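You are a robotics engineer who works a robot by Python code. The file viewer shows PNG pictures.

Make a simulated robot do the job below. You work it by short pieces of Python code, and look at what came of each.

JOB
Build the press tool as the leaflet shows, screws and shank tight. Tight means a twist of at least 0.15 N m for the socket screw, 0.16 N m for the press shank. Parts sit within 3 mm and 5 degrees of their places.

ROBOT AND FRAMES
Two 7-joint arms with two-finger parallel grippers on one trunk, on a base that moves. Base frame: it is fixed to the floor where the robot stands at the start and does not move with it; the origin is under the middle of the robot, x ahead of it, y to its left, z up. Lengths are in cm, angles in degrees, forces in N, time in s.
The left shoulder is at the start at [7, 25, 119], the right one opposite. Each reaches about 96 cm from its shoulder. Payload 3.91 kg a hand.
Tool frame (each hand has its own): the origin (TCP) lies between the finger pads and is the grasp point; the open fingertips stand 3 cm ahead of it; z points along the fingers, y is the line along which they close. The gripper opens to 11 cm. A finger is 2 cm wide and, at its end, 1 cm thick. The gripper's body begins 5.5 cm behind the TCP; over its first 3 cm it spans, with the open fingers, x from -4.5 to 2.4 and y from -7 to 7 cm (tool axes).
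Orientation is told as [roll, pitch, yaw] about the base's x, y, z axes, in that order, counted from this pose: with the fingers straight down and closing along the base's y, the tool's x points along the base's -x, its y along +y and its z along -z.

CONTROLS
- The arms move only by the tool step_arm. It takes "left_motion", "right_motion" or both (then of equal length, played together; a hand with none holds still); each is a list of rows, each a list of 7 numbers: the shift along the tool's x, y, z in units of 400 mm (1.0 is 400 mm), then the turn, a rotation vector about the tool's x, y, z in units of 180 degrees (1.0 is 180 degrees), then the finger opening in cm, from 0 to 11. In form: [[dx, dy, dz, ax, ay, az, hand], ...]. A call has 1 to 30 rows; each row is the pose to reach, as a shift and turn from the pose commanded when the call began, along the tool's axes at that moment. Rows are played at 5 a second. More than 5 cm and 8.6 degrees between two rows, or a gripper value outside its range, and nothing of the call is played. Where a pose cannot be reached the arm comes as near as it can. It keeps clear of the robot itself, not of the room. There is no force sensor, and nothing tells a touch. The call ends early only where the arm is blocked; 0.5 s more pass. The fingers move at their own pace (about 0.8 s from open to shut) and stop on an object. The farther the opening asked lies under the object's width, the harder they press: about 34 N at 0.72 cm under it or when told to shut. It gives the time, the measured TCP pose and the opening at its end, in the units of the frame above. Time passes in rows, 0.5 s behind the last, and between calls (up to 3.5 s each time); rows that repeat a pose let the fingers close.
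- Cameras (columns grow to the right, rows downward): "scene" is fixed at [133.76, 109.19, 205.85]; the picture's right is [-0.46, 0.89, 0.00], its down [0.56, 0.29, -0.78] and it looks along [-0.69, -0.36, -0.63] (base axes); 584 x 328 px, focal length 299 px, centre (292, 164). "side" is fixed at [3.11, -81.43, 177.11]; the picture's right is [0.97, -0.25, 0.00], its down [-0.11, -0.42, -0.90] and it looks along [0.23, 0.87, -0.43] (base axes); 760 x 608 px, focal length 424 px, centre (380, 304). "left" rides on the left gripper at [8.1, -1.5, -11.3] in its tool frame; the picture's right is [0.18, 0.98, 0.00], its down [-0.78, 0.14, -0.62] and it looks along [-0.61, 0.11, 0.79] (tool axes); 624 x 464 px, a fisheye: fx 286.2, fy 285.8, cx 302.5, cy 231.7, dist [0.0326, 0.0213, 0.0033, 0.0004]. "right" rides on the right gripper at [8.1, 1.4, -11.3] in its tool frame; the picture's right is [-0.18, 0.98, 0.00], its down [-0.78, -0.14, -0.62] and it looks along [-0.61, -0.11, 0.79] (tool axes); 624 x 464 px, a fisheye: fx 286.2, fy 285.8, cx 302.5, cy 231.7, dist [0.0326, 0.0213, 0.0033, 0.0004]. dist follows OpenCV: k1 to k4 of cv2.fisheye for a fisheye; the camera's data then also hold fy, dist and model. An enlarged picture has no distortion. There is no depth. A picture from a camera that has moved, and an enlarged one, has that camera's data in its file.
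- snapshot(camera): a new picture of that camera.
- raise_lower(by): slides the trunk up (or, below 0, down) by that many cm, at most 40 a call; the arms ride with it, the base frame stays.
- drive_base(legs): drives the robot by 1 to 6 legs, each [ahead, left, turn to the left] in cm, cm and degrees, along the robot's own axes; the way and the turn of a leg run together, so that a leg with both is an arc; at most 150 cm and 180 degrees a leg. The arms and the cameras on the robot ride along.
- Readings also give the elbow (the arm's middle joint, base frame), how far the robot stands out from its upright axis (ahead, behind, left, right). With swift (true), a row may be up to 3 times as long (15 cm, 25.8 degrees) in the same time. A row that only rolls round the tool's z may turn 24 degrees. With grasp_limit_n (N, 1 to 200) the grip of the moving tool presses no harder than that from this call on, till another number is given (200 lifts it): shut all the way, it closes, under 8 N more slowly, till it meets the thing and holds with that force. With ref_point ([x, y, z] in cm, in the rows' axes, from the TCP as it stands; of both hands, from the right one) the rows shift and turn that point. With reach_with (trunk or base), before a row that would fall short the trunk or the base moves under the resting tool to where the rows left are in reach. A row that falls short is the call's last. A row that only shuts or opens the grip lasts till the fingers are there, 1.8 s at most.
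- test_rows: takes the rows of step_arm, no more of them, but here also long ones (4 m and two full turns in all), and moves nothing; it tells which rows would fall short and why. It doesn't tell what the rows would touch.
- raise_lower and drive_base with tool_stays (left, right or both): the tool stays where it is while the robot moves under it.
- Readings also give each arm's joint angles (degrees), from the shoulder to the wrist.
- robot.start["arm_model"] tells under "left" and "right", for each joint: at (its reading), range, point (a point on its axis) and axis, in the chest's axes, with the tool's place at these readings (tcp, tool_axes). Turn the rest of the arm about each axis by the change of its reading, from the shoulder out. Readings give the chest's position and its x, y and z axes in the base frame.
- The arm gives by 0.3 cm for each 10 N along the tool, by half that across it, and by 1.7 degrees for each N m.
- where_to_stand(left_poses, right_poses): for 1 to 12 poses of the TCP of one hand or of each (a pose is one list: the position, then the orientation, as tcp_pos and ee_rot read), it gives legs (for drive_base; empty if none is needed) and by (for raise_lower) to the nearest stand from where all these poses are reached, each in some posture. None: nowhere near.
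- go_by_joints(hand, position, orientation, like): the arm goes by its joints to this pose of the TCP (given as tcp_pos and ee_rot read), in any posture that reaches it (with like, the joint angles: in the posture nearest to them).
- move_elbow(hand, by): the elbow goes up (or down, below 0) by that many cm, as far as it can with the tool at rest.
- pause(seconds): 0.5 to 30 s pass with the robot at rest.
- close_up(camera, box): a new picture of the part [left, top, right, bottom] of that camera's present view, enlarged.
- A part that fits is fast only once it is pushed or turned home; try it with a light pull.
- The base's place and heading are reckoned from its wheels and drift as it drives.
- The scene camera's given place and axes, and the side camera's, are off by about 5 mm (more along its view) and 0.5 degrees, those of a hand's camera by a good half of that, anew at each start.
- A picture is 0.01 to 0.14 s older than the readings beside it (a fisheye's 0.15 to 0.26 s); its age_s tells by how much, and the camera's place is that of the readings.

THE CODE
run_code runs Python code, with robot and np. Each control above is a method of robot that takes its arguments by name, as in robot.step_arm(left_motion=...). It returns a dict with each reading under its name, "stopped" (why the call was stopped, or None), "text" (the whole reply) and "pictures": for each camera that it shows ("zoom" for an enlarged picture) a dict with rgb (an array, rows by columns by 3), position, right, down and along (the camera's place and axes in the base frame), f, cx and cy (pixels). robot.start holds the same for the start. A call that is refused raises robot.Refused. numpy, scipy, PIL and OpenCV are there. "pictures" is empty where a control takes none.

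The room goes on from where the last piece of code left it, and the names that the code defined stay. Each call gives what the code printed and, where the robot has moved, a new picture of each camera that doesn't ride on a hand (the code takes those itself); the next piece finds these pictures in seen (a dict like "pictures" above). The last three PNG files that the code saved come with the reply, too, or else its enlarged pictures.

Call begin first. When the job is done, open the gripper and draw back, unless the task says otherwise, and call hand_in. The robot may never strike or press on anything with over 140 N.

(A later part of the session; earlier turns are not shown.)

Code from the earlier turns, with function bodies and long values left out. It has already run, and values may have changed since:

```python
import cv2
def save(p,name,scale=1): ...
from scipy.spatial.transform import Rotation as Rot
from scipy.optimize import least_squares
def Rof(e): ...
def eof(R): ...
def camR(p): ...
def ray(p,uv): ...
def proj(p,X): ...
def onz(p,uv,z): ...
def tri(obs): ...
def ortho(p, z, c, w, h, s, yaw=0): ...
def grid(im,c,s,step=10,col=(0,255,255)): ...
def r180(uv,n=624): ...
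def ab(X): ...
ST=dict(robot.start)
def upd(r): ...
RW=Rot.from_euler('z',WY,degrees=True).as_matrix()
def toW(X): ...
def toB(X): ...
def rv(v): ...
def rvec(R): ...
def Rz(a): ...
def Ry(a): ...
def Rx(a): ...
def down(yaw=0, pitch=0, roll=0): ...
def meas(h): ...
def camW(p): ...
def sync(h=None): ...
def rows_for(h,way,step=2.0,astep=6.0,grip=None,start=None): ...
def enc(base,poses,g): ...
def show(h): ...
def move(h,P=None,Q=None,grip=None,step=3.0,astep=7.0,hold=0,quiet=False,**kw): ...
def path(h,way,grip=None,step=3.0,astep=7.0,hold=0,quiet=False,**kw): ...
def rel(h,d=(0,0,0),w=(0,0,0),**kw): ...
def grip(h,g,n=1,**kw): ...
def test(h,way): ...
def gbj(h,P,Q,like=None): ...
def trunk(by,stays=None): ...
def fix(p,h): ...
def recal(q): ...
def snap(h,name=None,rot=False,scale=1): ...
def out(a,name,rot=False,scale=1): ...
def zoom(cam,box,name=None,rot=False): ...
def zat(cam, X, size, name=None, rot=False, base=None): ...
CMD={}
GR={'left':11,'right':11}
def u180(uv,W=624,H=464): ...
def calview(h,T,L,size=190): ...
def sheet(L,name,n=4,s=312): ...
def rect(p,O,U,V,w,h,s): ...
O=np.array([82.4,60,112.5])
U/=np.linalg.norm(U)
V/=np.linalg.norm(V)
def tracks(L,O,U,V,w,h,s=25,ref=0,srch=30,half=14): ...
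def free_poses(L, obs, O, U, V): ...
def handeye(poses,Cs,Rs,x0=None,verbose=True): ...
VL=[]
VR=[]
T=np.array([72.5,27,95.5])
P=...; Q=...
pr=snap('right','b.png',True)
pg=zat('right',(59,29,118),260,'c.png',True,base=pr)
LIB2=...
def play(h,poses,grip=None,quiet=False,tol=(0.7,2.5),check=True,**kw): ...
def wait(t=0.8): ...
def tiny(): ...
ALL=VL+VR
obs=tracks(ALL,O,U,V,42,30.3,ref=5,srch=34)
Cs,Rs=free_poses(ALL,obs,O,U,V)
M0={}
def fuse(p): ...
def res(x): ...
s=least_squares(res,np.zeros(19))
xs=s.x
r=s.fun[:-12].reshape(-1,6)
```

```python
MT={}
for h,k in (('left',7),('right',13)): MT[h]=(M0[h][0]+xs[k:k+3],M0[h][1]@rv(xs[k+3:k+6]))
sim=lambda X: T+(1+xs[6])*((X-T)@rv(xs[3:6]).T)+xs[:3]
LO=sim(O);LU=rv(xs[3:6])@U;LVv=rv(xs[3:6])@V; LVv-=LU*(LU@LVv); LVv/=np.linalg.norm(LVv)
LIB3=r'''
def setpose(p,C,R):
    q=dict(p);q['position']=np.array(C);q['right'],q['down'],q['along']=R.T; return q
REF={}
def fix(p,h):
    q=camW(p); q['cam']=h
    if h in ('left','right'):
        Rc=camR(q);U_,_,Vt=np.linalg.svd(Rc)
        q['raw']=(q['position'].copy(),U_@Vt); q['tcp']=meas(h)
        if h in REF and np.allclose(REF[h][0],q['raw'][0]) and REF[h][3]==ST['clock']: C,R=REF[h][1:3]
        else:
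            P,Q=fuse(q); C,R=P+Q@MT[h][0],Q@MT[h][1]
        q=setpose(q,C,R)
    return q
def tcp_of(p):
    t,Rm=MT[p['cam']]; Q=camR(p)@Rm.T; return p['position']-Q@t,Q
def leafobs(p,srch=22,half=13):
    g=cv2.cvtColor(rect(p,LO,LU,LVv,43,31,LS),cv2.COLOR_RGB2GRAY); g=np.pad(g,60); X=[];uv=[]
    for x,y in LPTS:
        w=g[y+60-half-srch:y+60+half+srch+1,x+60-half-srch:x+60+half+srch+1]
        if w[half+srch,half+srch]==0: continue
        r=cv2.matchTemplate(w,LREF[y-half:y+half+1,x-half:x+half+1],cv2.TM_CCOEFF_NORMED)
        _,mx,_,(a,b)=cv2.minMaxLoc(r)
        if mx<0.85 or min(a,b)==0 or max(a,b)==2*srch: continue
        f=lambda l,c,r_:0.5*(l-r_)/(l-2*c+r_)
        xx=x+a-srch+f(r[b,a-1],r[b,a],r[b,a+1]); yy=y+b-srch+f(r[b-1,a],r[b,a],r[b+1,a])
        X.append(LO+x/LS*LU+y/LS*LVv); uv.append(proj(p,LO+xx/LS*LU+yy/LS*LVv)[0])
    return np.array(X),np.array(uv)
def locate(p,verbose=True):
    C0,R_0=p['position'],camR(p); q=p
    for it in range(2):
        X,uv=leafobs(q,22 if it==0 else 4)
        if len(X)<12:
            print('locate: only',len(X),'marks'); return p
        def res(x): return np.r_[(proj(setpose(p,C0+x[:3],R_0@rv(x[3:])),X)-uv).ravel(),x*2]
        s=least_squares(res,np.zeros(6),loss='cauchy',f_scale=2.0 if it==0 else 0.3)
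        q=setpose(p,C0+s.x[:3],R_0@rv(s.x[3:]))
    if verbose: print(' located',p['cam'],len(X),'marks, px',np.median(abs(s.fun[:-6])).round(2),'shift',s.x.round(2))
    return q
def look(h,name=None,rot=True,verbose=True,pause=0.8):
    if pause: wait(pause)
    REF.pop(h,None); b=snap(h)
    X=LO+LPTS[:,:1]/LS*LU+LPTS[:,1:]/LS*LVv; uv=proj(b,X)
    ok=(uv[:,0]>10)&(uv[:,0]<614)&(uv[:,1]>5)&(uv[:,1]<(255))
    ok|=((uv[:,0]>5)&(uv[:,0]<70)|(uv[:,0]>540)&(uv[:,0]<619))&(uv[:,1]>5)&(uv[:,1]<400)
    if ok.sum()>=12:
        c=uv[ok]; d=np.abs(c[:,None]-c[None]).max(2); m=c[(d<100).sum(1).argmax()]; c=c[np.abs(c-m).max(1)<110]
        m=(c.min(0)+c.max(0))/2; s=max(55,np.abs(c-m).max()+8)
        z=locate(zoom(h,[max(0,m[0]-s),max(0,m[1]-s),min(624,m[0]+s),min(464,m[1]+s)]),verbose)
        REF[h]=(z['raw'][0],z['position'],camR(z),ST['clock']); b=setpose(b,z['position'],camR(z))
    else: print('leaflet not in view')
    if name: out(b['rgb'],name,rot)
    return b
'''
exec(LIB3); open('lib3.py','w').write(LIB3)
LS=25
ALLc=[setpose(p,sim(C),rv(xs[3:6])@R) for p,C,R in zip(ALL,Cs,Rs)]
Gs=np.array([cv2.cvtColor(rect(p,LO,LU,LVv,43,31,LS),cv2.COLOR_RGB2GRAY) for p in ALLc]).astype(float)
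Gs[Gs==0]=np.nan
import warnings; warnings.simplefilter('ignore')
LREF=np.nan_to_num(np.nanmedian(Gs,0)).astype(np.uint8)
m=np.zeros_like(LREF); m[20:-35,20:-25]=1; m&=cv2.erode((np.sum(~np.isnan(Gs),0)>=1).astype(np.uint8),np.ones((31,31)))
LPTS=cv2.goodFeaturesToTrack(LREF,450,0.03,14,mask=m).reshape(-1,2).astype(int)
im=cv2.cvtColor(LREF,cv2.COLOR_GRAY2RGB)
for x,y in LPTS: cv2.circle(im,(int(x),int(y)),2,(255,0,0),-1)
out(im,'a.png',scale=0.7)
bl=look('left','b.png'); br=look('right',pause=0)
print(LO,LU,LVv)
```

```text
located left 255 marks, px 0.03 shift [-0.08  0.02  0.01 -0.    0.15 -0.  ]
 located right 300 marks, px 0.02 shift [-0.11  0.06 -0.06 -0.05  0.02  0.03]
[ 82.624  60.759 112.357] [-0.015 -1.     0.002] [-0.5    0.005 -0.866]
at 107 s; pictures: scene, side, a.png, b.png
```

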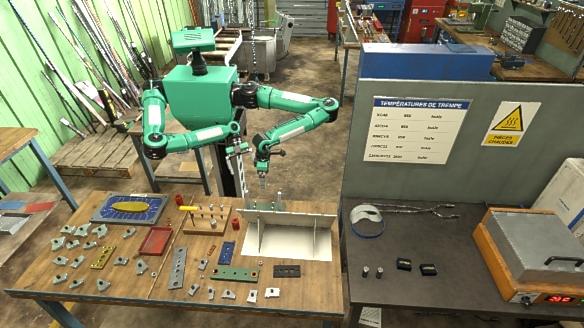

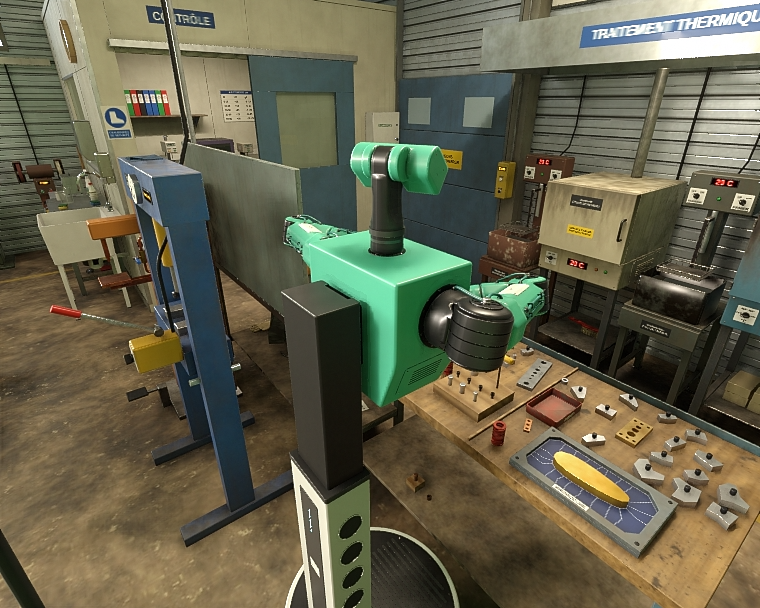

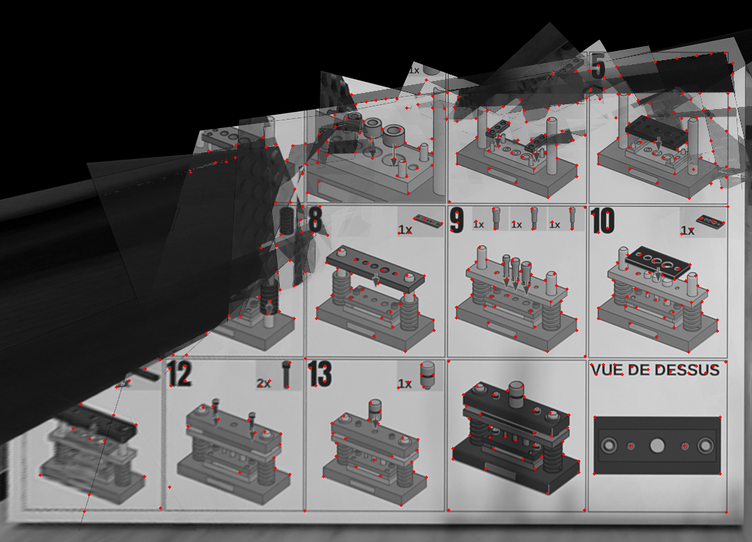

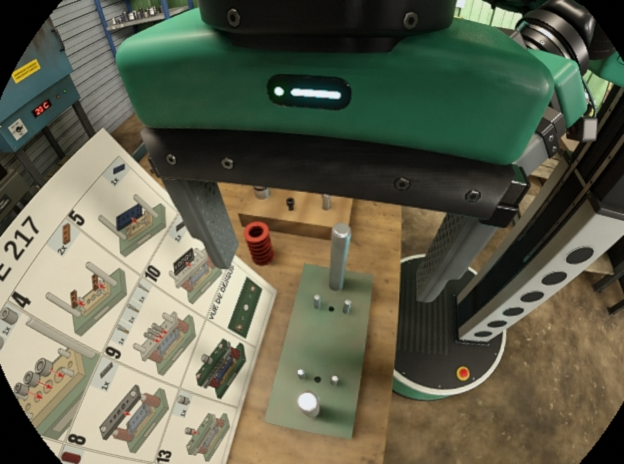

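```python
BL1=zat('left',(59,21,90),100,'a.png',True,base=bl)
BL2=zat('left',(59,30,90),100,'b.png',True,base=bl)
BR1=zat('right',(59,25,92),200,'c.png',True,base=br)
```

```text
at 107 s; pictures: a.png, b.png, c.png
```

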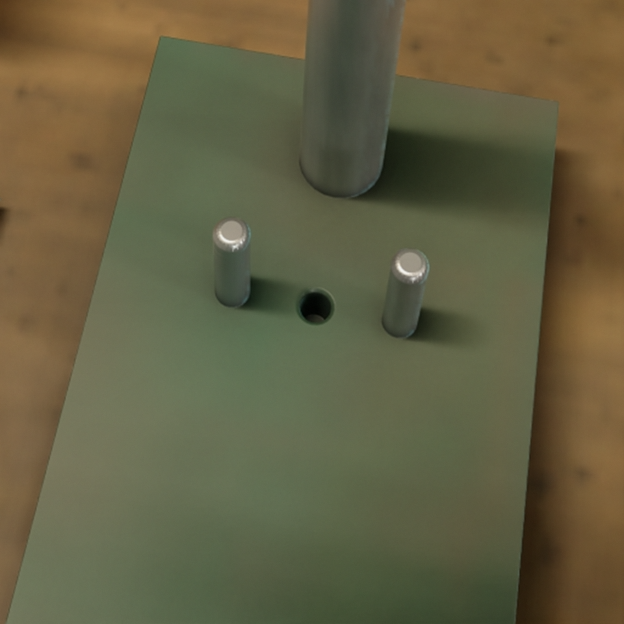

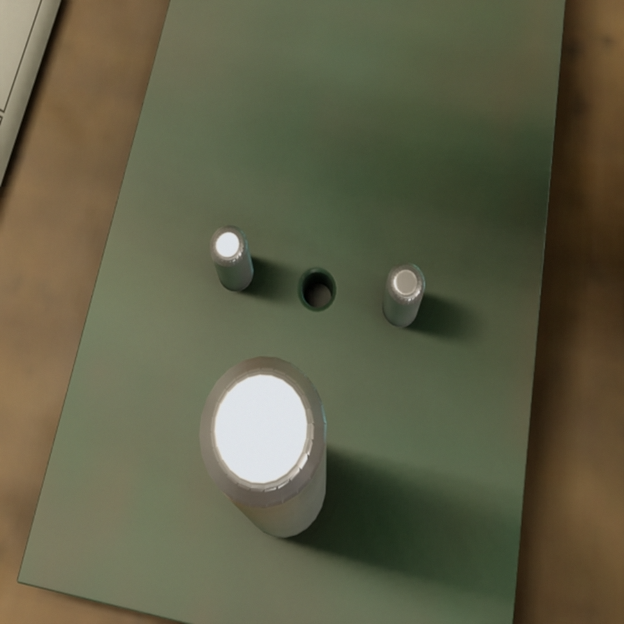

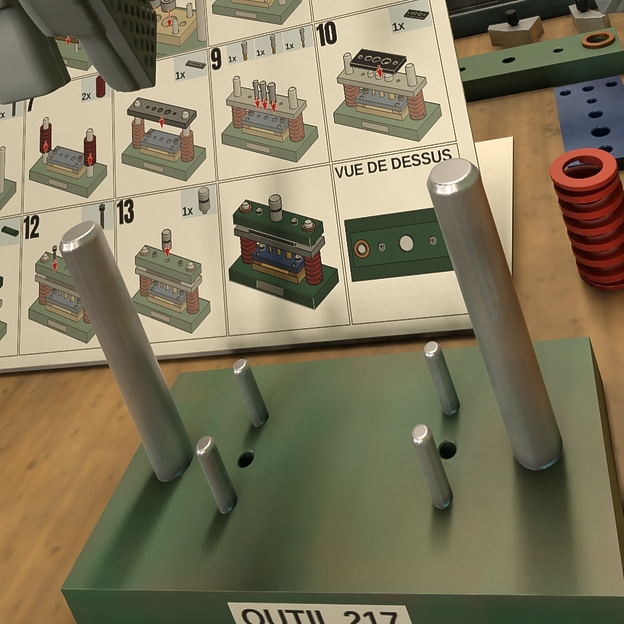

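```python
LIB4=r'''
from scipy.ndimage import map_coordinates, gaussian_filter
Z3=np.array([0,0,1.])
def circ(c,r,R=None,a0=0,a1=360,n=36): return ('c',np.array(c,float),r,np.eye(3) if R is None else R,a0,a1,n)
def line(a,b,n=20): return ('l',np.array(a,float),np.array(b,float),n)
def cyl(a,b,r,n=10): return ('y',np.array(a,float),np.array(b,float),r,n)
def samp(pr,p):
    if pr[0]=='c':
        _,c,r,R,a0,a1,n=pr; a=np.radians(a0+(a1-a0)*(np.arange(n)+.5)/n)
        return c+r*np.c_[np.cos(a),np.sin(a),0*a]@R.T, np.c_[-np.sin(a),np.cos(a),0*a]@R.T
    if pr[0]=='l':
        _,a,b,n=pr; t=(np.arange(n)[:,None]+.5)/n; return a+(b-a)*t,np.tile((b-a)/np.linalg.norm(b-a),(n,1))
    _,a,b,r,n=pr; d=(b-a)/np.linalg.norm(b-a); v=p['position']-a; v=v-d*(v@d); D=np.linalg.norm(v); v/=D; w=np.cross(d,v)
    t=(np.arange(n)[:,None]+.5)/n; o=[v*r*r/D+s*w*r*np.sqrt(1-r*r/D/D) for s in(1,-1)]
    return np.r_[a+(b-a)*t+o[0],a+(b-a)*t+o[1]],np.tile(d,(2*n,1))
def samples(prs,p):
    s=[samp(pr,p) for pr in prs]; return np.vstack([a for a,_ in s]),np.vstack([b for _,b in s])
def edges(p,uv,nn,k,thr=2.5):
    if 'sm' not in p: p['sm']=gaussian_filter(np.sqrt(np.asarray(p['rgb']).astype(float)*255),(0.7,0.7,0))
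    t=np.arange(-k-1,k+1.01,0.25); tg=np.c_[-nn[:,1],nn[:,0]]; pr=0
    for o in (-1,0,1):
        q=uv[:,None]+nn[:,None]*t[None,:,None]+tg[:,None]*o
        pr=pr+np.stack([map_coordinates(p['sm'][...,c],[q[...,1],q[...,0]],order=1,mode='nearest') for c in range(3)],-1)/3
    g=np.linalg.norm(pr[:,4:]-pr[:,:-4],axis=2)/np.sqrt(3); t=t[2:-2]
    pk=np.zeros_like(g); pk[:,1:-1]=(g[:,1:-1]>=g[:,:-2])&(g[:,1:-1]>g[:,2:])
    sc=pk*np.sqrt(g)*(g>thr)*np.exp(-0.5*(t/(0.8*k))**2); i=sc.argmax(1); ar=np.arange(len(uv))
    H,W=p['rgb'].shape[:2]
    ok=(sc[ar,i]>0)&(uv[:,0]>k)&(uv[:,1]>k)&(uv[:,0]<W-k)&(uv[:,1]<H-k)
    return uv+nn*t[i][:,None],ok
def efit(views,model,x0,ks=(8,5,3,2),prior=None,thr=2.5,verbose=True):
    x=np.array(x0,float);x0=x.copy(); prior=np.ones(len(x))*0.3 if prior is None else 1/np.array(prior,float)
    for k in ks:
        D=[]
        for i,p in enumerate(views):
            X,Tn=samples(model(x,i),p); uv=proj(p,X); tg=proj(p,X+Tn*0.01)-uv; tg/=np.linalg.norm(tg,axis=1)[:,None]+1e-12; nn=np.c_[-tg[:,1],tg[:,0]]
            e,ok=edges(p,uv,nn,k,thr); D.append((e,nn,ok))
        def res(y): return np.concatenate([(((proj(p,samples(model(y,i),p)[0])-e)*nn).sum(1))[ok] for i,(p,(e,nn,ok)) in enumerate(zip(views,D))]+[(y-x0)*prior])
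        s=least_squares(res,x,loss='cauchy',f_scale=max(0.5,k/4)); x=s.x
    r=s.fun[:-len(x)]
    if verbose: print(' efit',x.round(3),'inl',(abs(r)<1).sum(),'/',sum(len(d[2]) for d in D),'med',np.median(abs(r)).round(2))
    return x
def draw(p,prs,col=(0,255,255),im=None,dots=True):
    im=np.ascontiguousarray(np.asarray(p['rgb']).astype(np.uint8)).copy() if im is None else im
    for pr in prs:
        for u,v in proj(p,samp(pr,p)[0]):
            if abs(u)<5000 and abs(v)<5000: cv2.circle(im,(int(round(u*16)),int(round(v*16))),12,col,-1,cv2.LINE_AA,4)
    return im
def r180(uv,p=None):
    H,W=(624,624) if p is None else p['rgb'].shape[:2]; return (W-1-uv[0],H-1-uv[1])
def tri180(obs): return tri([(p,r180(uv,p)) for p,uv in obs])
def side(ims,name,rot=True,scale=1):
    out(np.hstack([np.asarray(i['rgb'] if isinstance(i,dict) else i)[::-1,::-1] if rot else np.asarray(i['rgb'] if isinstance(i,dict) else i) for i in ims]),name,False,scale)
'''
exec(LIB4); open('lib4.py','w').write(LIB4)
F={}
for k,o in {'dFR':[(BL1,(231,231)),(BR1,(431,346))],'dNR':[(BL1,(410,263)),(BR1,(420,430))],'dFL':[(BL2,(227,244)),(BR1,(240,364))],'dNL':[(BL2,(405,281)),(BR1,(205,442))],
 'hR':[(BL1,(316,306)),(BR1,(448,449))],'hL':[(BL2,(318,289)),(BR1,(246,459))],'pL':[(BL2,(261,429)),(BR1,(79,231))],'cFR':[(BL1,(161,36)),(BR1,(590,337))],'cFL':[(BL2,(18,581)),(BR1,(177,374))]}.items():
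    F[k],e=tri180(o); print(k,F[k],np.round(e,3))
print(onz(BL1,r180((559,101)),88.3),onz(BR1,r180((62,589)),88.3),onz(BR1,r180((451,172)),F['pL'][2]))
```

```text
dFR [60.777 20.535 91.524] [0.007 0.007]
dNR [56.965 20.547 91.514] [0.005 0.005]
dFL [60.819 29.95  91.485] [0.012 0.012]
dNL [57.014 29.943 91.495] [0.001 0.001]
hR [58.852 20.521 88.382] [0.008 0.008]
hL [58.872 29.951 88.379] [0.013 0.013]
pL [ 58.912  33.669 100.703] [0.009 0.009]
cFR [63.841 14.18  88.324] [0.012 0.012]
cFL [63.844 36.273 88.418] [0.068 0.068]
[53.825 14.173 88.3  ] [53.947 36.291 88.3  ] [ 58.753  16.811 100.703]
at 107 s; pictures: none, as the robot has not moved
```

```python
def frame(x): return np.array(x[:3],float),Rz(x[3])
def base_model(x,i=0):
    c,R=frame(x); L,W,pp,rL,rR,dx,dy,rd=x[4:12]; w=lambda *v:c+R@np.array(v,float)
    m=[line(w(W,-L,0),w(W,L,0)),line(w(-W,-L,0),w(-W,L,0)),line(w(-W,L,0),w(W,L,0)),line(w(-W,-L,0),w(W,-L,0))]
    m+=[cyl(w(0,pp,1),w(0,pp,11.5),rL,20),cyl(w(0,-pp,1),w(0,-pp,11.5),rR,20)]
    m+=[cyl(w(s*dx,t*dy,.5),w(s*dx,t*dy,2.7),rd) for s in(1,-1) for t in (1,-1)]
    return m
BL3=zat('left',(59,25,92),220,base=bl)
xb=efit([BL1,BL2,BL3,BR1],base_model,[58.87,25.24,88.37,-0.2,11.05,5,8.43,.9,.9,1.9,4.71,.4])
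side([draw(p,base_model(xb)) for p in (BL3,BR1)],'a.png')
```

```text
efit [58.874 25.269 88.4   -0.138 11.002  5.004  8.411  0.891  0.994  1.899  4.716  0.396] inl 580 / 960 med 0.27
at 107 s; pictures: a.png
```

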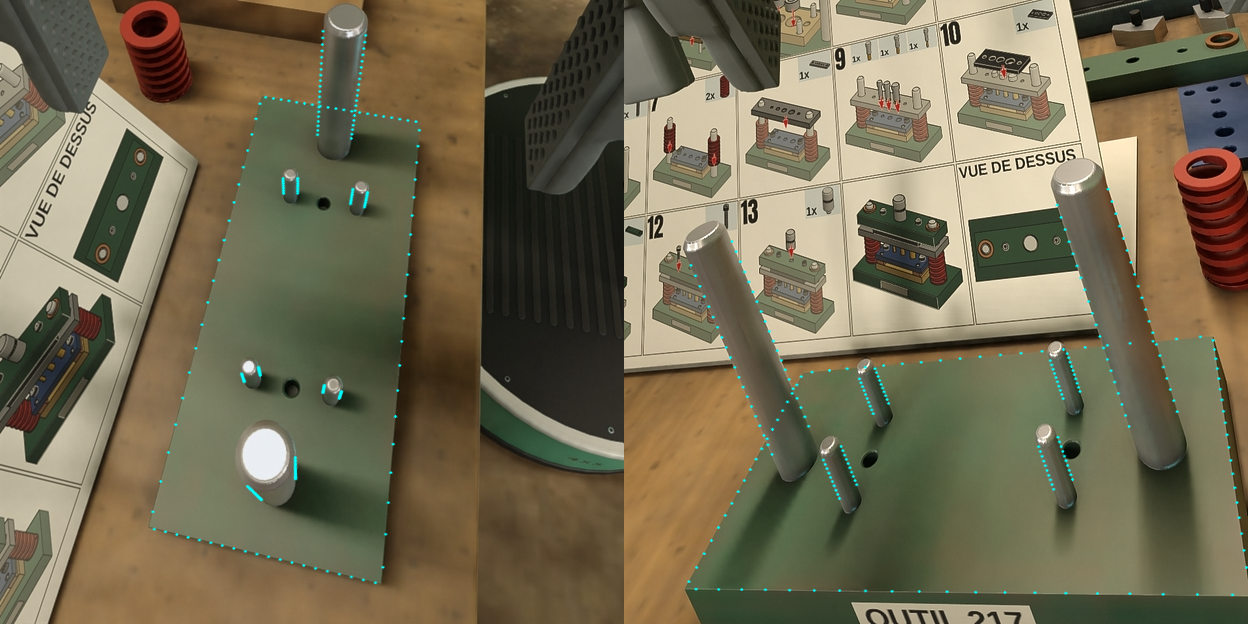

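```python
sync('right')
move('right',(50,0,116),down(65,-60))
move('left',(60,27,116),down(-10))
br=look('right'); bl=look('left',pause=0)
P,Q=tcp_of(bl)
pg=zat('right',P+Q@[3,0,-8],170,base=br)
im=np.ascontiguousarray(pg['rgb'][::-1,::-1]).copy()
# grid in the tool's x-z plane at y=-1.4
for x in range(-6,14,2):
    uv=623-proj(pg,[P+Q@[x,-1.4,-20],P+Q@[x,-1.4,4]]); cv2.line(im,*[tuple(int(t) for t in u) for u in uv],(255,255,0),1); cv2.putText(im,str(x),tuple(int(t) for t in uv[1]),0,0.4,(255,255,0))
for z in range(-20,5,2):
    uv=623-proj(pg,[P+Q@[-6,-1.4,z],P+Q@[12,-1.4,z]]); cv2.line(im,*[tuple(int(t) for t in u) for u in uv],(255,255,0),1); cv2.putText(im,str(z),tuple(int(t) for t in uv[0]),0,0.4,(255,255,0))
out(im,'a.png'); out(br['rgb'],'b.png',True); print(Q.T@(br['position']-P))
```

```text
Traceback (most recent call last):
  File "code27", line 3, in <module>
    move('right',(50,0,116),down(65,-60))
    ~~~~^^^^^^^^^^^^^^^^^^^^^^^^^^^^^^^^^
RuntimeError: test: right hand would fall short: row 5, 6, 7 (row 5: joint 5 at its end (1 is at the shoulder); short by 1.9 cm and 6.0 degrees; the last pose is in reach with the trunk moved by 5.0 cm; with reach_with the robot looks for a place from which the rows are in reach)
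at 107 s; pictures: scene, side
```

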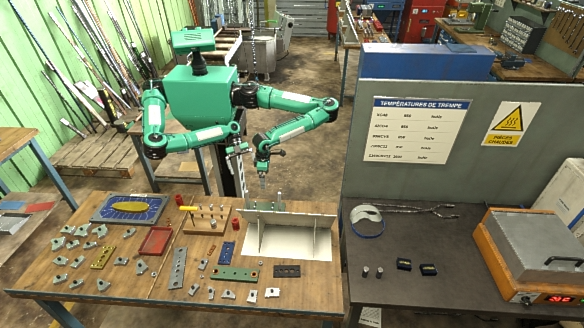

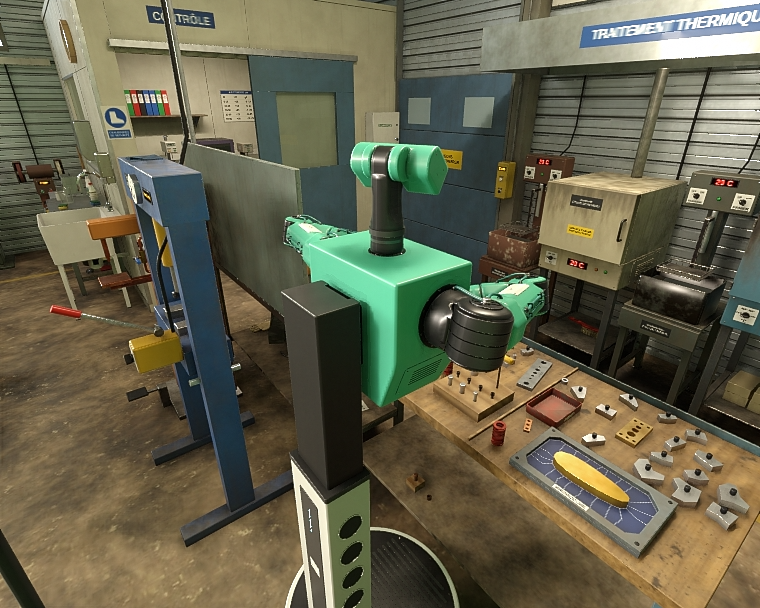

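```python
LIB5=r'''
AM=robot.start['arm_model']
def chest(): return toW(ST['chest position']), RW.T@np.array(ST['chest axes']).T
def fk(h,q,ch=None):
    m=AM[h]; c,Rc=ch or chest(); R=Rc.copy(); t=c.copy(); pts=[];axs=[]
    for i in range(7):
        p=np.array(m['point'][i]);a=np.array(m['axis'][i]);a=a/np.linalg.norm(a)
        pts.append(t+R@p);axs.append(R@a)
        Ri=rv(a*(q[i]-m['at'][i])); t=t+R@(p-Ri@p); R=R@Ri
    return t+R@np.array(m['tcp']),R@np.array(m['tool_axes']).T,np.array(pts),np.array(axs)
def ik(h,P,Q,q0=None,ch=None,elb=None,it=60):
    q=np.array(ST[h+'_joint angles'] if q0 is None else q0,float); rg=np.array(AM[h]['range'])
    for _ in range(it):
        p,R,pts,ax=fk(h,q,ch); e=np.r_[np.array(P)-p,20*np.radians(rvec(Q@R.T))]
        J=np.radians(np.r_[np.cross(ax,p-pts).T,20*ax.T])
        if elb is not None:
            Je=np.radians(np.cross(ax,pts[3]-pts).T); Je[:,3:]=0; J=np.r_[J,0.05*Je]; e=np.r_[e,0.05*(np.array(elb)-pts[3])]
        d=np.linalg.solve(J.T@J+1e-4*np.eye(7),J.T@e); d*=min(1,12/(abs(d).max()+1e-9)); q=q+d
        if abs(d).max()<0.02: break
    return q,float(np.linalg.norm(e[:6])),float(np.minimum(q-rg[:,0],rg[:,1]-q).min()),pts
def plan(h,way,ch=None,q=None,start=None):
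    P0,Q0=start or CMD[h]
    for P,Q in way:
        worst=99
        for Pi,Qi in rows_for(h,[(P,Q)],6,15,start=(P0,Q0)): q,e,m,pts=ik(h,Pi,Qi,q,ch); worst=min(worst,m)
        P0,Q0=np.array(P,float),Q
        print(' plan',h,np.round(P,1),'J',q.round().astype(int),'res %.2f margin %.0f'%(e,worst),'elb',pts[3].round(),'wrist',pts[5].round())
    return q
'''
exec(LIB5); open('lib5.py','w').write(LIB5)
for h in ('left','right'):
    p,R,pts,_=fk(h,ST[h+'_joint angles']); print(p-meas(h)[0],rvec(R@meas(h)[1].T),pts[1],pts[3],toW(ST[h+'_elbow']))
plan('right',[((56,2,120),down(70,-55))])
move('right',(56,2,120),down(70,-55))
move('left',(62,28,116),down(-10))
br=look('right'); bl=look('left',pause=0)
P,Q=tcp_of(bl)
pg=zat('right',P+Q@[3,0,-8],190,base=br)
im=np.ascontiguousarray(pg['rgb'][::-1,::-1]).copy()
for x in range(-6,14,2):
    uv=623-proj(pg,[P+Q@[x,-1.4,-20],P+Q@[x,-1.4,4]]); cv2.line(im,*[tuple(int(t) for t in u) for u in uv],(255,255,0),1); cv2.putText(im,str(x),tuple(int(t) for t in uv[1]),0,0.4,(255,255,0))
for z in range(-20,5,2):
    uv=623-proj(pg,[P+Q@[-6,-1.4,z],P+Q@[12,-1.4,z]]); cv2.line(im,*[tuple(int(t) for t in u) for u in uv],(255,255,0),1); cv2.putText(im,str(z),tuple(int(t) for t in uv[0]),0,0.4,(255,255,0))
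out(im,'a.png'); out(br['rgb'],'b.png',True); print(Q.T@(br['position']-P))
```

```text
[-0.282  0.017  0.13 ] [ 0.033 -0.216  0.035] [ 26.894  17.078 137.962] [ 36.047  55.999 135.739] [ 35.94   55.597 136.03 ]
[-0.353  0.055 -0.001] [ 0.126 -0.194  0.12 ] [ 26.618 -32.918 138.042] [ 63.48  -19.093 130.683] [ 63.327 -19.341 130.66 ]
 plan right [ 56   2 120] J [ 103   18 -116  137 -160   42  -92] res 0.00 margin 4 elb [ 64. -43. 146.] wrist [ 51. -13. 131.]
right P [ 55.86   1.95 119.98] err [-0.14 -0.05 -0.02] rerr [ 0.5  0.1 -0.1] grip 11.0 J [ 100   18 -113  137 -159   44  -95] elb [ 64. -44. 144.] t 109.6
left P [ 62.02  27.95 116.  ] err [ 0.02 -0.05  0.  ] rerr [0.2 0.3 0.3] grip 11.01 J [ 80  78 -84 130  86 -89  42] elb [ 37.  56. 137.] t 112.5
 located right 306 marks, px 0.02 shift [-0.05  0.02  0.01 -0.07  0.03  0.01]
 located left 253 marks, px 0.02 shift [-0.02 -0.07  0.   -0.02  0.08  0.03]
[  5.928 -40.333  -3.73 ]
at 113 s; pictures: scene, side, a.png, b.png
```

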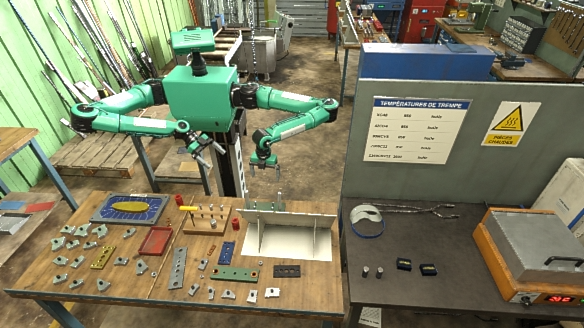

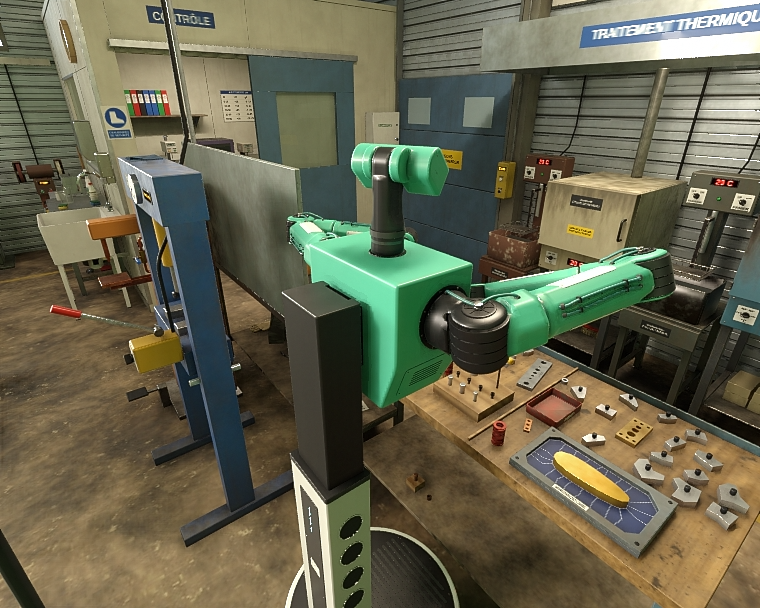

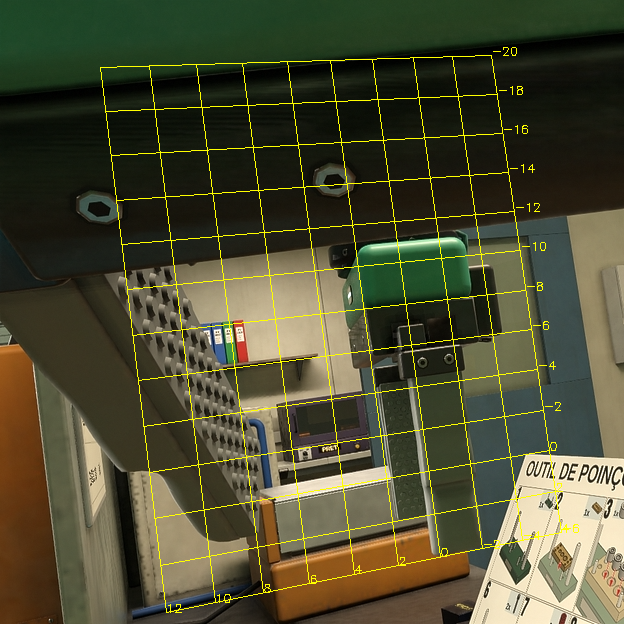

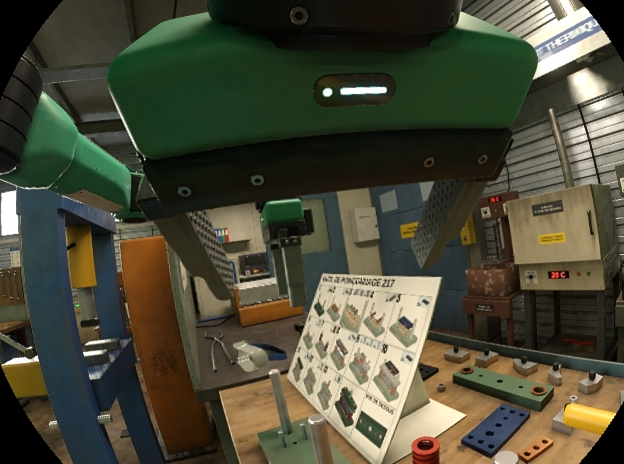

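```python
move('left',(62,28,107),down(-10))
br=look('right'); bl=look('left',pause=0)
P,Q=tcp_of(bl)
pg=zat('right',P+Q@[3,0,-8],190,base=br)
im=np.ascontiguousarray(pg['rgb'][::-1,::-1]).copy()
for x in range(-6,14,2):
    uv=623-proj(pg,[P+Q@[x,-1.4,-20],P+Q@[x,-1.4,4]]); cv2.line(im,*[tuple(int(t) for t in u) for u in uv],(255,255,0),1); cv2.putText(im,str(x),tuple(int(t) for t in uv[1]),0,0.4,(255,255,0))
for z in range(-20,5,2):
    uv=623-proj(pg,[P+Q@[-6,-1.4,z],P+Q@[12,-1.4,z]]); cv2.line(im,*[tuple(int(t) for t in u) for u in uv],(255,255,0),1); cv2.putText(im,str(z),tuple(int(t) for t in uv[0]),0,0.4,(255,255,0))
out(im,'a.png',scale=1.3); print(Q.T@(br['position']-P))
```

```text
left P [ 61.97  27.99 106.89] err [-0.03 -0.01 -0.11] rerr [0.1 0.3 0.1] grip 11.01 J [ 70  76 -89 126  75 -79  42] elb [ 38.  55. 134.] t 114.4
 located right 291 marks, px 0.02 shift [-0.04  0.02  0.01 -0.07  0.03  0.01]
 located left 128 marks, px 0.03 shift [ 0.    0.05 -0.02 -0.03  0.05  0.06]
[  5.936 -40.396 -12.834]
at 115 s; pictures: scene, side, a.png
```

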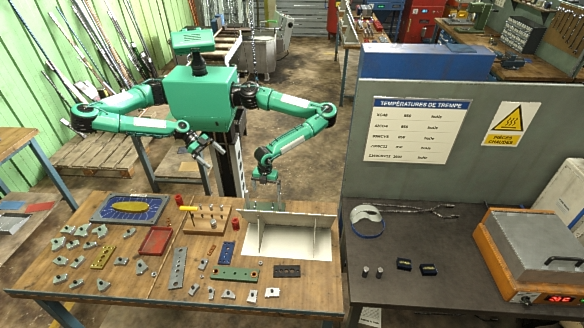

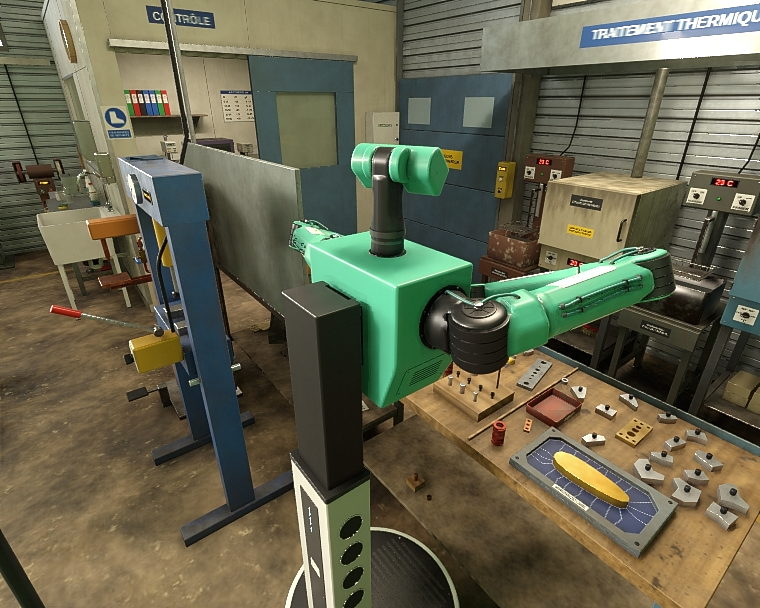

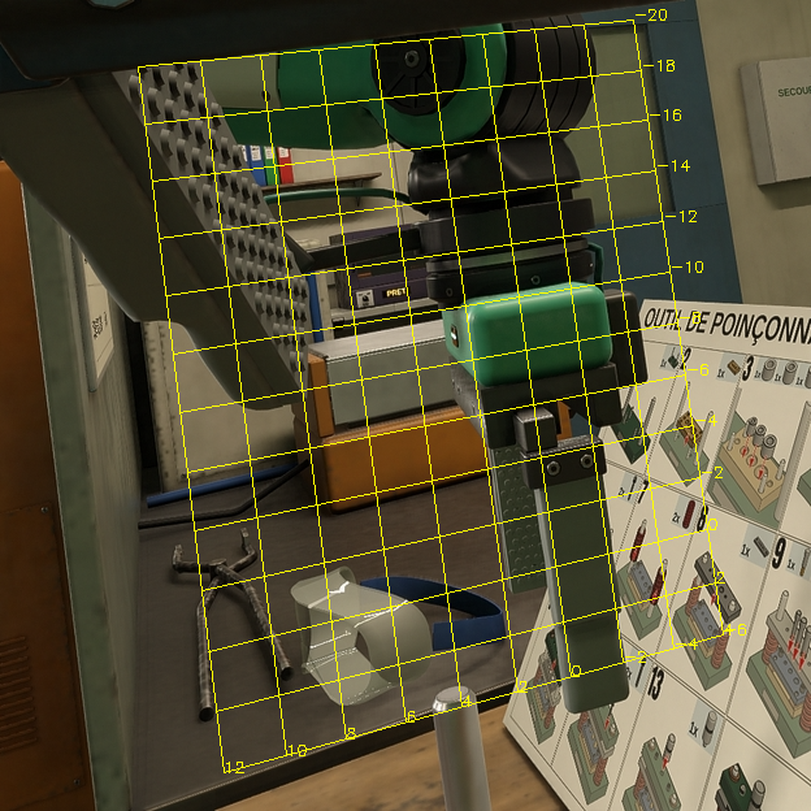

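```python
rel('right',w=(0,0,12))
br=look('right'); bl=look('left',pause=0)
P,Q=tcp_of(bl)
pg=zat('right',P+Q@[6,0,-11],110,base=br)
im=np.ascontiguousarray(pg['rgb'][::-1,::-1]).copy()
for x in range(2,13,1):
    uv=623-proj(pg,[P+Q@[x,-1.4,-16],P+Q@[x,-1.4,-7]]); cv2.line(im,*[tuple(int(t) for t in u) for u in uv],(255,255,0),1); cv2.putText(im,str(x),tuple(int(t) for t in uv[1]),0,0.4,(255,255,0))
for z in range(-16,-6,1):
    uv=623-proj(pg,[P+Q@[2,-1.4,z],P+Q@[12,-1.4,z]]); cv2.line(im,*[tuple(int(t) for t in u) for u in uv],(255,255,0),1); cv2.putText(im,str(z),tuple(int(t) for t in uv[0]),0,0.4,(255,255,0))
out(im,'a.png'); print(Q.T@(br['position']-P))
```

```text
right P [ 55.95   2.08 119.98] err [-0.05  0.08 -0.02] rerr [ 0.2 -0.3  0.1] grip 11.0 J [ 100   22 -113  134 -151   29 -112] elb [ 64. -47. 144.] t 116.0
 located right 288 marks, px 0.02 shift [ 0.05 -0.08 -0.07 -0.08  0.01 -0.03]
 located left 128 marks, px 0.03 shift [ 0.    0.04 -0.01 -0.03  0.04  0.06]
[  2.901 -40.968 -12.917]
at 117 s; pictures: scene, side, a.png
```

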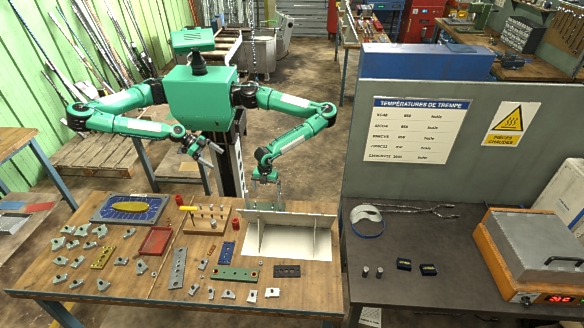

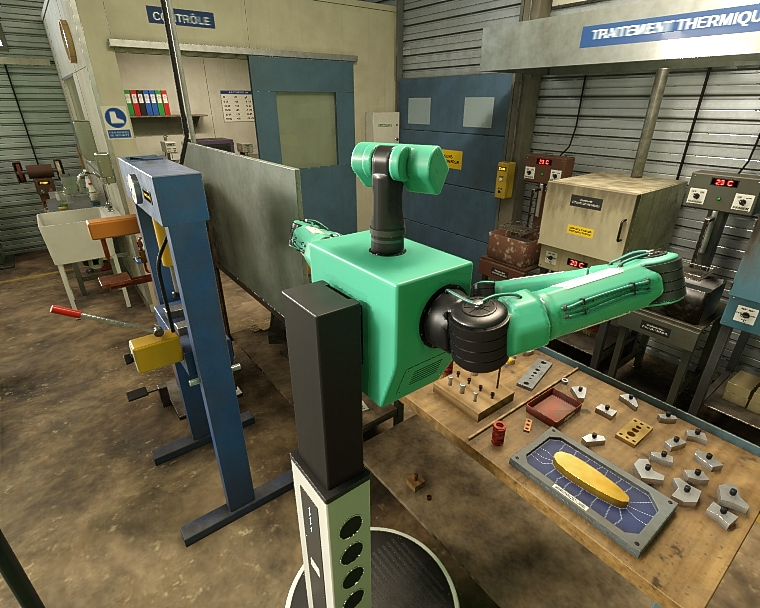

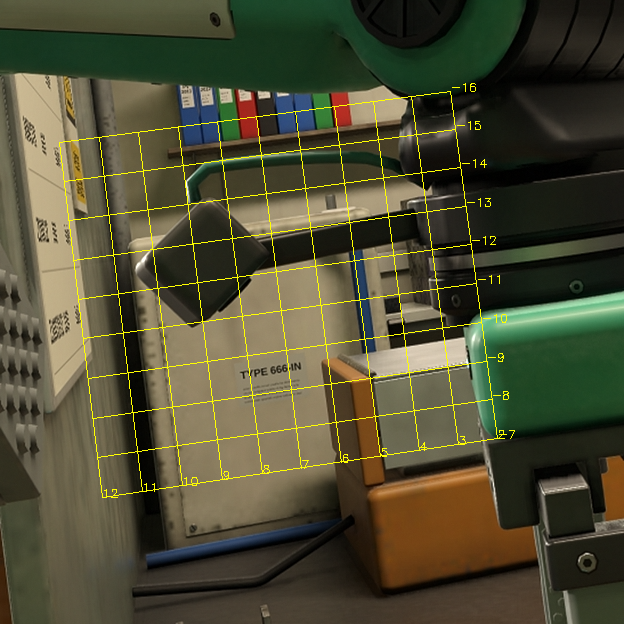

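```python
plan('right',[((70,-25,120),down(0)),((88,-44,104),down(0)),((92,-44,89.3),down(0))])
plan('right',[((70,-25,120),down(0)),((88,-44,104),down(-90)),((92,-44,89.3),down(-180)),((70,-10,112),down(-120)),((59,25,112),down(-90)),((59,25,92),down(-90))])
move('right',(70,-25,120),down(0)); move('right',(86,-44,106),down(0)); wait()
br=snap('right','a.png',True); G1=zat('right',(92,-44.5,87),130,'b.png',True,base=br)
```

```text
plan right [ 70 -25 120] J [ 127   31 -135  116  -68   58 -115] res 0.00 margin 9 elb [ 55. -53. 158.] wrist [ 70. -25. 139.]
 plan right [ 88 -44 104] J [ 101   36 -137   74  -66   56 -154] res 0.00 margin 7 elb [ 59. -56. 143.] wrist [ 88. -44. 123.]
 plan right [ 92.  -44.   89.3] J [  80   25 -132   45  -61   52 -167] res 0.00 margin 5 elb [ 63. -49. 130.] wrist [ 92. -44. 108.]
 plan right [ 70 -25 120] J [ 127   31 -135  116  -68   58 -115] res 0.00 margin 9 elb [ 55. -53. 158.] wrist [ 70. -25. 139.]
 plan right [ 88 -44 104] J [ 106   31 -148   74  -56   50  -68] res 0.00 margin -1 elb [ 60. -53. 146.] wrist [ 88. -44. 123.]
 plan right [ 92.  -44.   89.3] J [  85   18 -155   45  -33   45    4] res 0.00 margin -8 elb [ 65. -45. 133.] wrist [ 92. -44. 108.]
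 plan right [ 70 -10 112] J [ 127   -4 -146  106  -47   35    6] res 0.00 margin -14 elb [ 60. -30. 161.] wrist [ 70. -10. 131.]
 plan right [ 59  25 112] J [ 115  -39 -125   66  -44   57   -6] res 0.00 margin -16 elb [ 54.  -7. 150.] wrist [ 59.  25. 131.]
 plan right [59 25 92] J [  85  -47 -148   49  -49   49   -9] res 0.00 margin -24 elb [ 53.  -3. 134.] wrist [ 59.  25. 111.]
right P [ 69.97 -25.04 119.91] err [-0.03 -0.04 -0.09] rerr [0.3 0.  0.2] grip 11.0 J [ 121   37 -127  117  -74   65 -112] elb [ 55. -56. 154.] t 120.0
right P [ 85.96 -43.93 105.63] err [-0.04  0.07 -0.37] rerr [0.3 0.1 0.2] grip 11.0 J [  99   44 -125   80  -78   63 -149] elb [ 56. -60. 141.] t 122.6
at 123 s; pictures: scene, side, a.png, b.png
```

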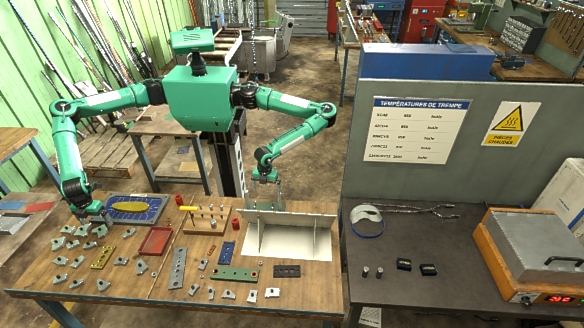

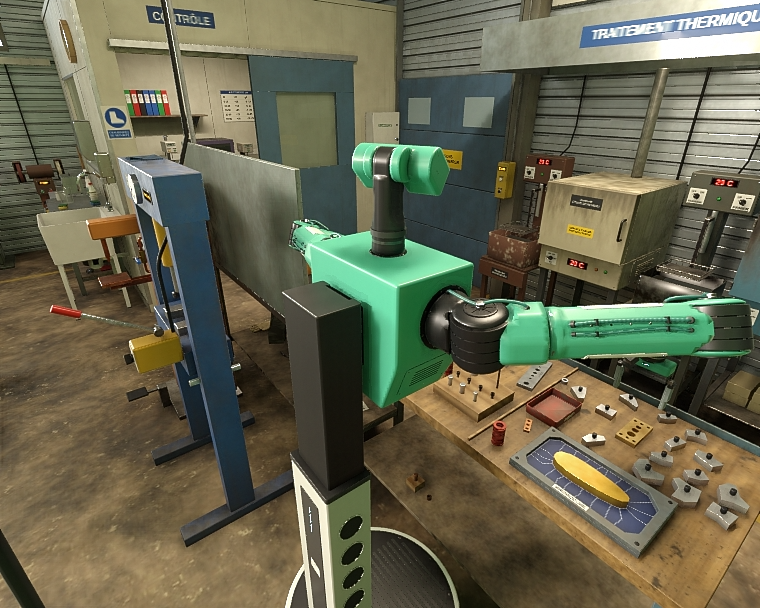

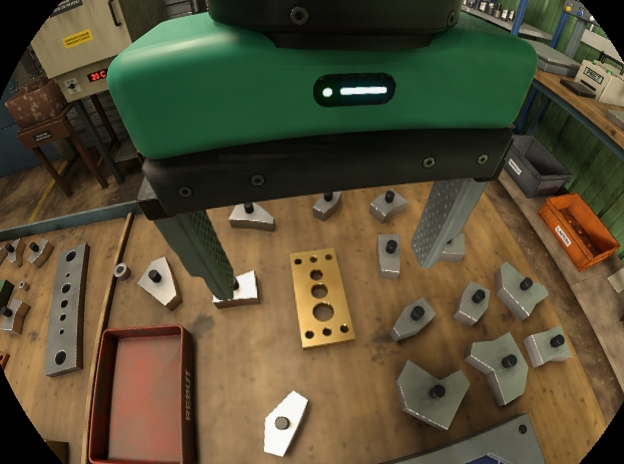

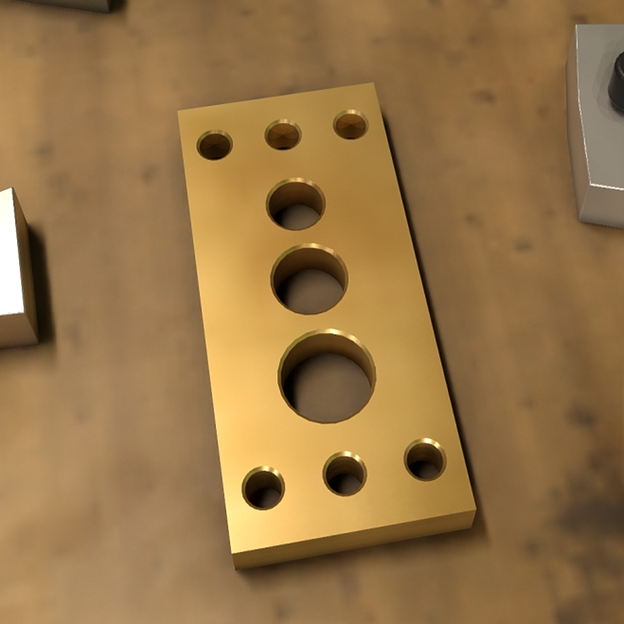

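```python
move('right',(96,-38,103),down(-35)); wait()
br=snap('right'); G2=zat('right',(92,-44.5,87),170,base=br)
def plate_model(c,R,L,W,H,holes,p=None,ch=0.1,inner=True):
    # c: centre of the top face; local y = long axis; holes (x,y,r)
    w=lambda *v:c+R@np.array(v,float); m=[]
    cs=[(W,-L),(W,L),(-W,L),(-W,-L)]; cam=R.T@(p['position']-c) if p is not None else None
    for i in range(4):
        a,b=cs[i],cs[(i+1)%4]; m.append(line(w(*a,0),w(*b,0)))
    return m+[circ(w(x,y,0),r,R) for x,y,r in holes]
def sides_model(c,R,L,W,H,vis):
    w=lambda *v:c+R@np.array(v,float); cs=[(W,-L),(W,L),(-W,L),(-W,-L)]
    return [line(w(*cs[i],-H),w(*cs[(i+1)%4],-H)) for i in vis]
def visible(c,R,L,W,p):
    v=R.T@(p['position']-c); return [i for i,t in enumerate([v[0]-W,v[1]-L,-v[0]-W,-v[1]-L]) if t>2]
for uv in [(178,111),(375,83),(476,510),(232,554),(296,203),(309,278),(327,375),(214,144),(351,124),(263,487),(425,459),(345,473)]: print(onz(G1,r180(uv),87.2),end=' ')
side([G2],'a.png')
```

```text
right P [ 95.99 -38.03 102.72] err [-0.01 -0.03 -0.28] rerr [0.5 0.  0.3] grip 11.0 J [  90   26 -121   52  -70   65 -124] elb [ 63. -49. 137.] t 125.6
[ 97.989 -41.684  87.2  ] [ 97.948 -47.333  87.2  ] [ 85.903 -47.236  87.2  ] [ 85.923 -41.624  87.2  ] [ 94.494 -44.479  87.2  ] [ 92.275 -44.454  87.2  ] [ 89.65  -44.452  87.2  ] [ 96.723 -42.548  87.2  ] [ 96.7   -46.396  87.2  ] [ 87.262 -42.523  87.2  ] [ 87.239 -46.349  87.2  ] [ 87.247 -44.447  87.2  ]
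at 126 s; pictures: scene, side, a.png
```

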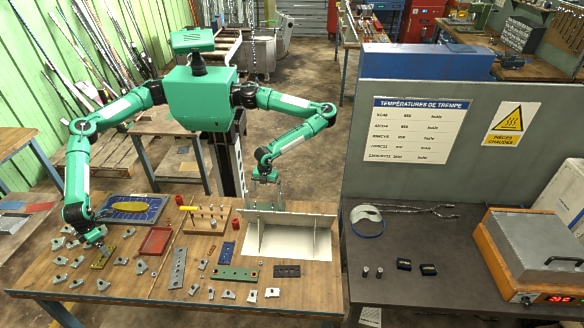

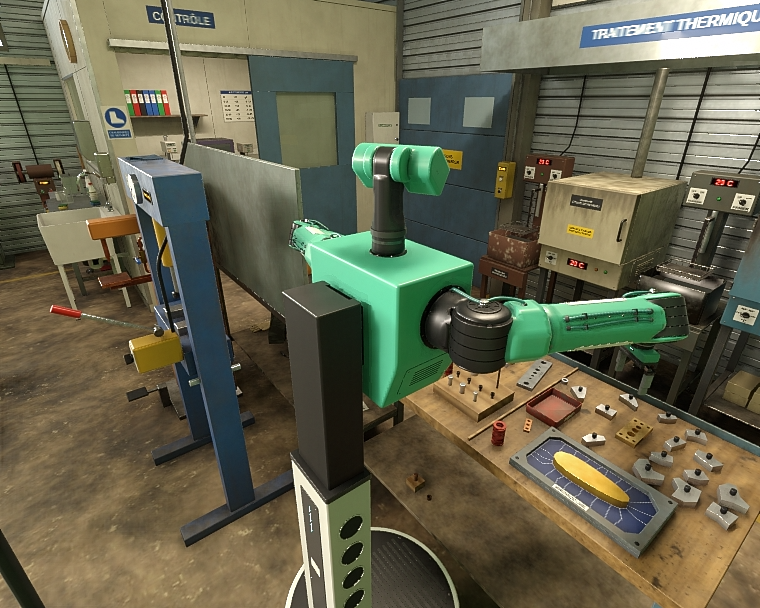

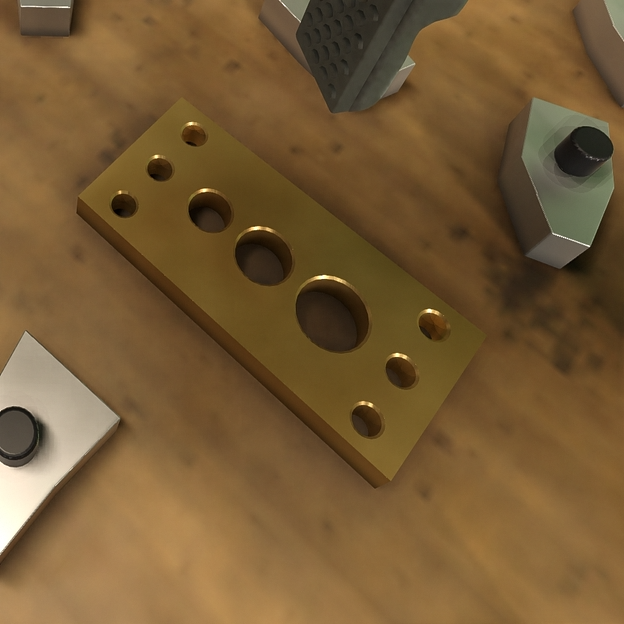

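```python
GV=[G1,G2]
def gold_model(x,i):
    c,R=frame(x); L,W,H,rd,y1,r1,y2,r2,y3,r3=x[4:14]
    if i==1: c=c+x[14:17]
    holes=[(s*1.9,t*4.7,rd) for s in(-1,0,1) for t in(1,-1)]+[(0,y1,r1),(0,y2,r2),(0,y3,r3)]
    return plate_model(c,R,L,W,H,holes)+sides_model(c,R,L,W,H,VIS[i])
x0=[91.95,-44.47,87.2,-90.3,6.0,2.8,1.2,0.5,2.53,.8,0.3,1.0,-2.3,1.2,0,0,0]
VIS=[visible(*frame(x0),6,2.8,p) for p in GV]
xg=efit(GV,gold_model,x0,ks=(5,3,2,1.5),prior=[3]*14+[0.05]*3)
side([draw(p,gold_model(xg,i)) for i,p in enumerate(GV)],'a.png')
c,R=frame(xg); o=ortho(G1,c[2],c,6,6,150,0) 
Z=zat('right',c+R@[0,-4.7,0],60,base=br); side([Z],'b.png')
```

```text
efit [ 91.879 -44.435  87.402 -90.243   5.998   2.802   1.396   0.501   2.497   0.798   0.299   0.997  -2.301   1.196  -0.046  -0.108  -0.026] inl 761 / 848 med 0.23
at 126 s; pictures: a.png, b.png
```

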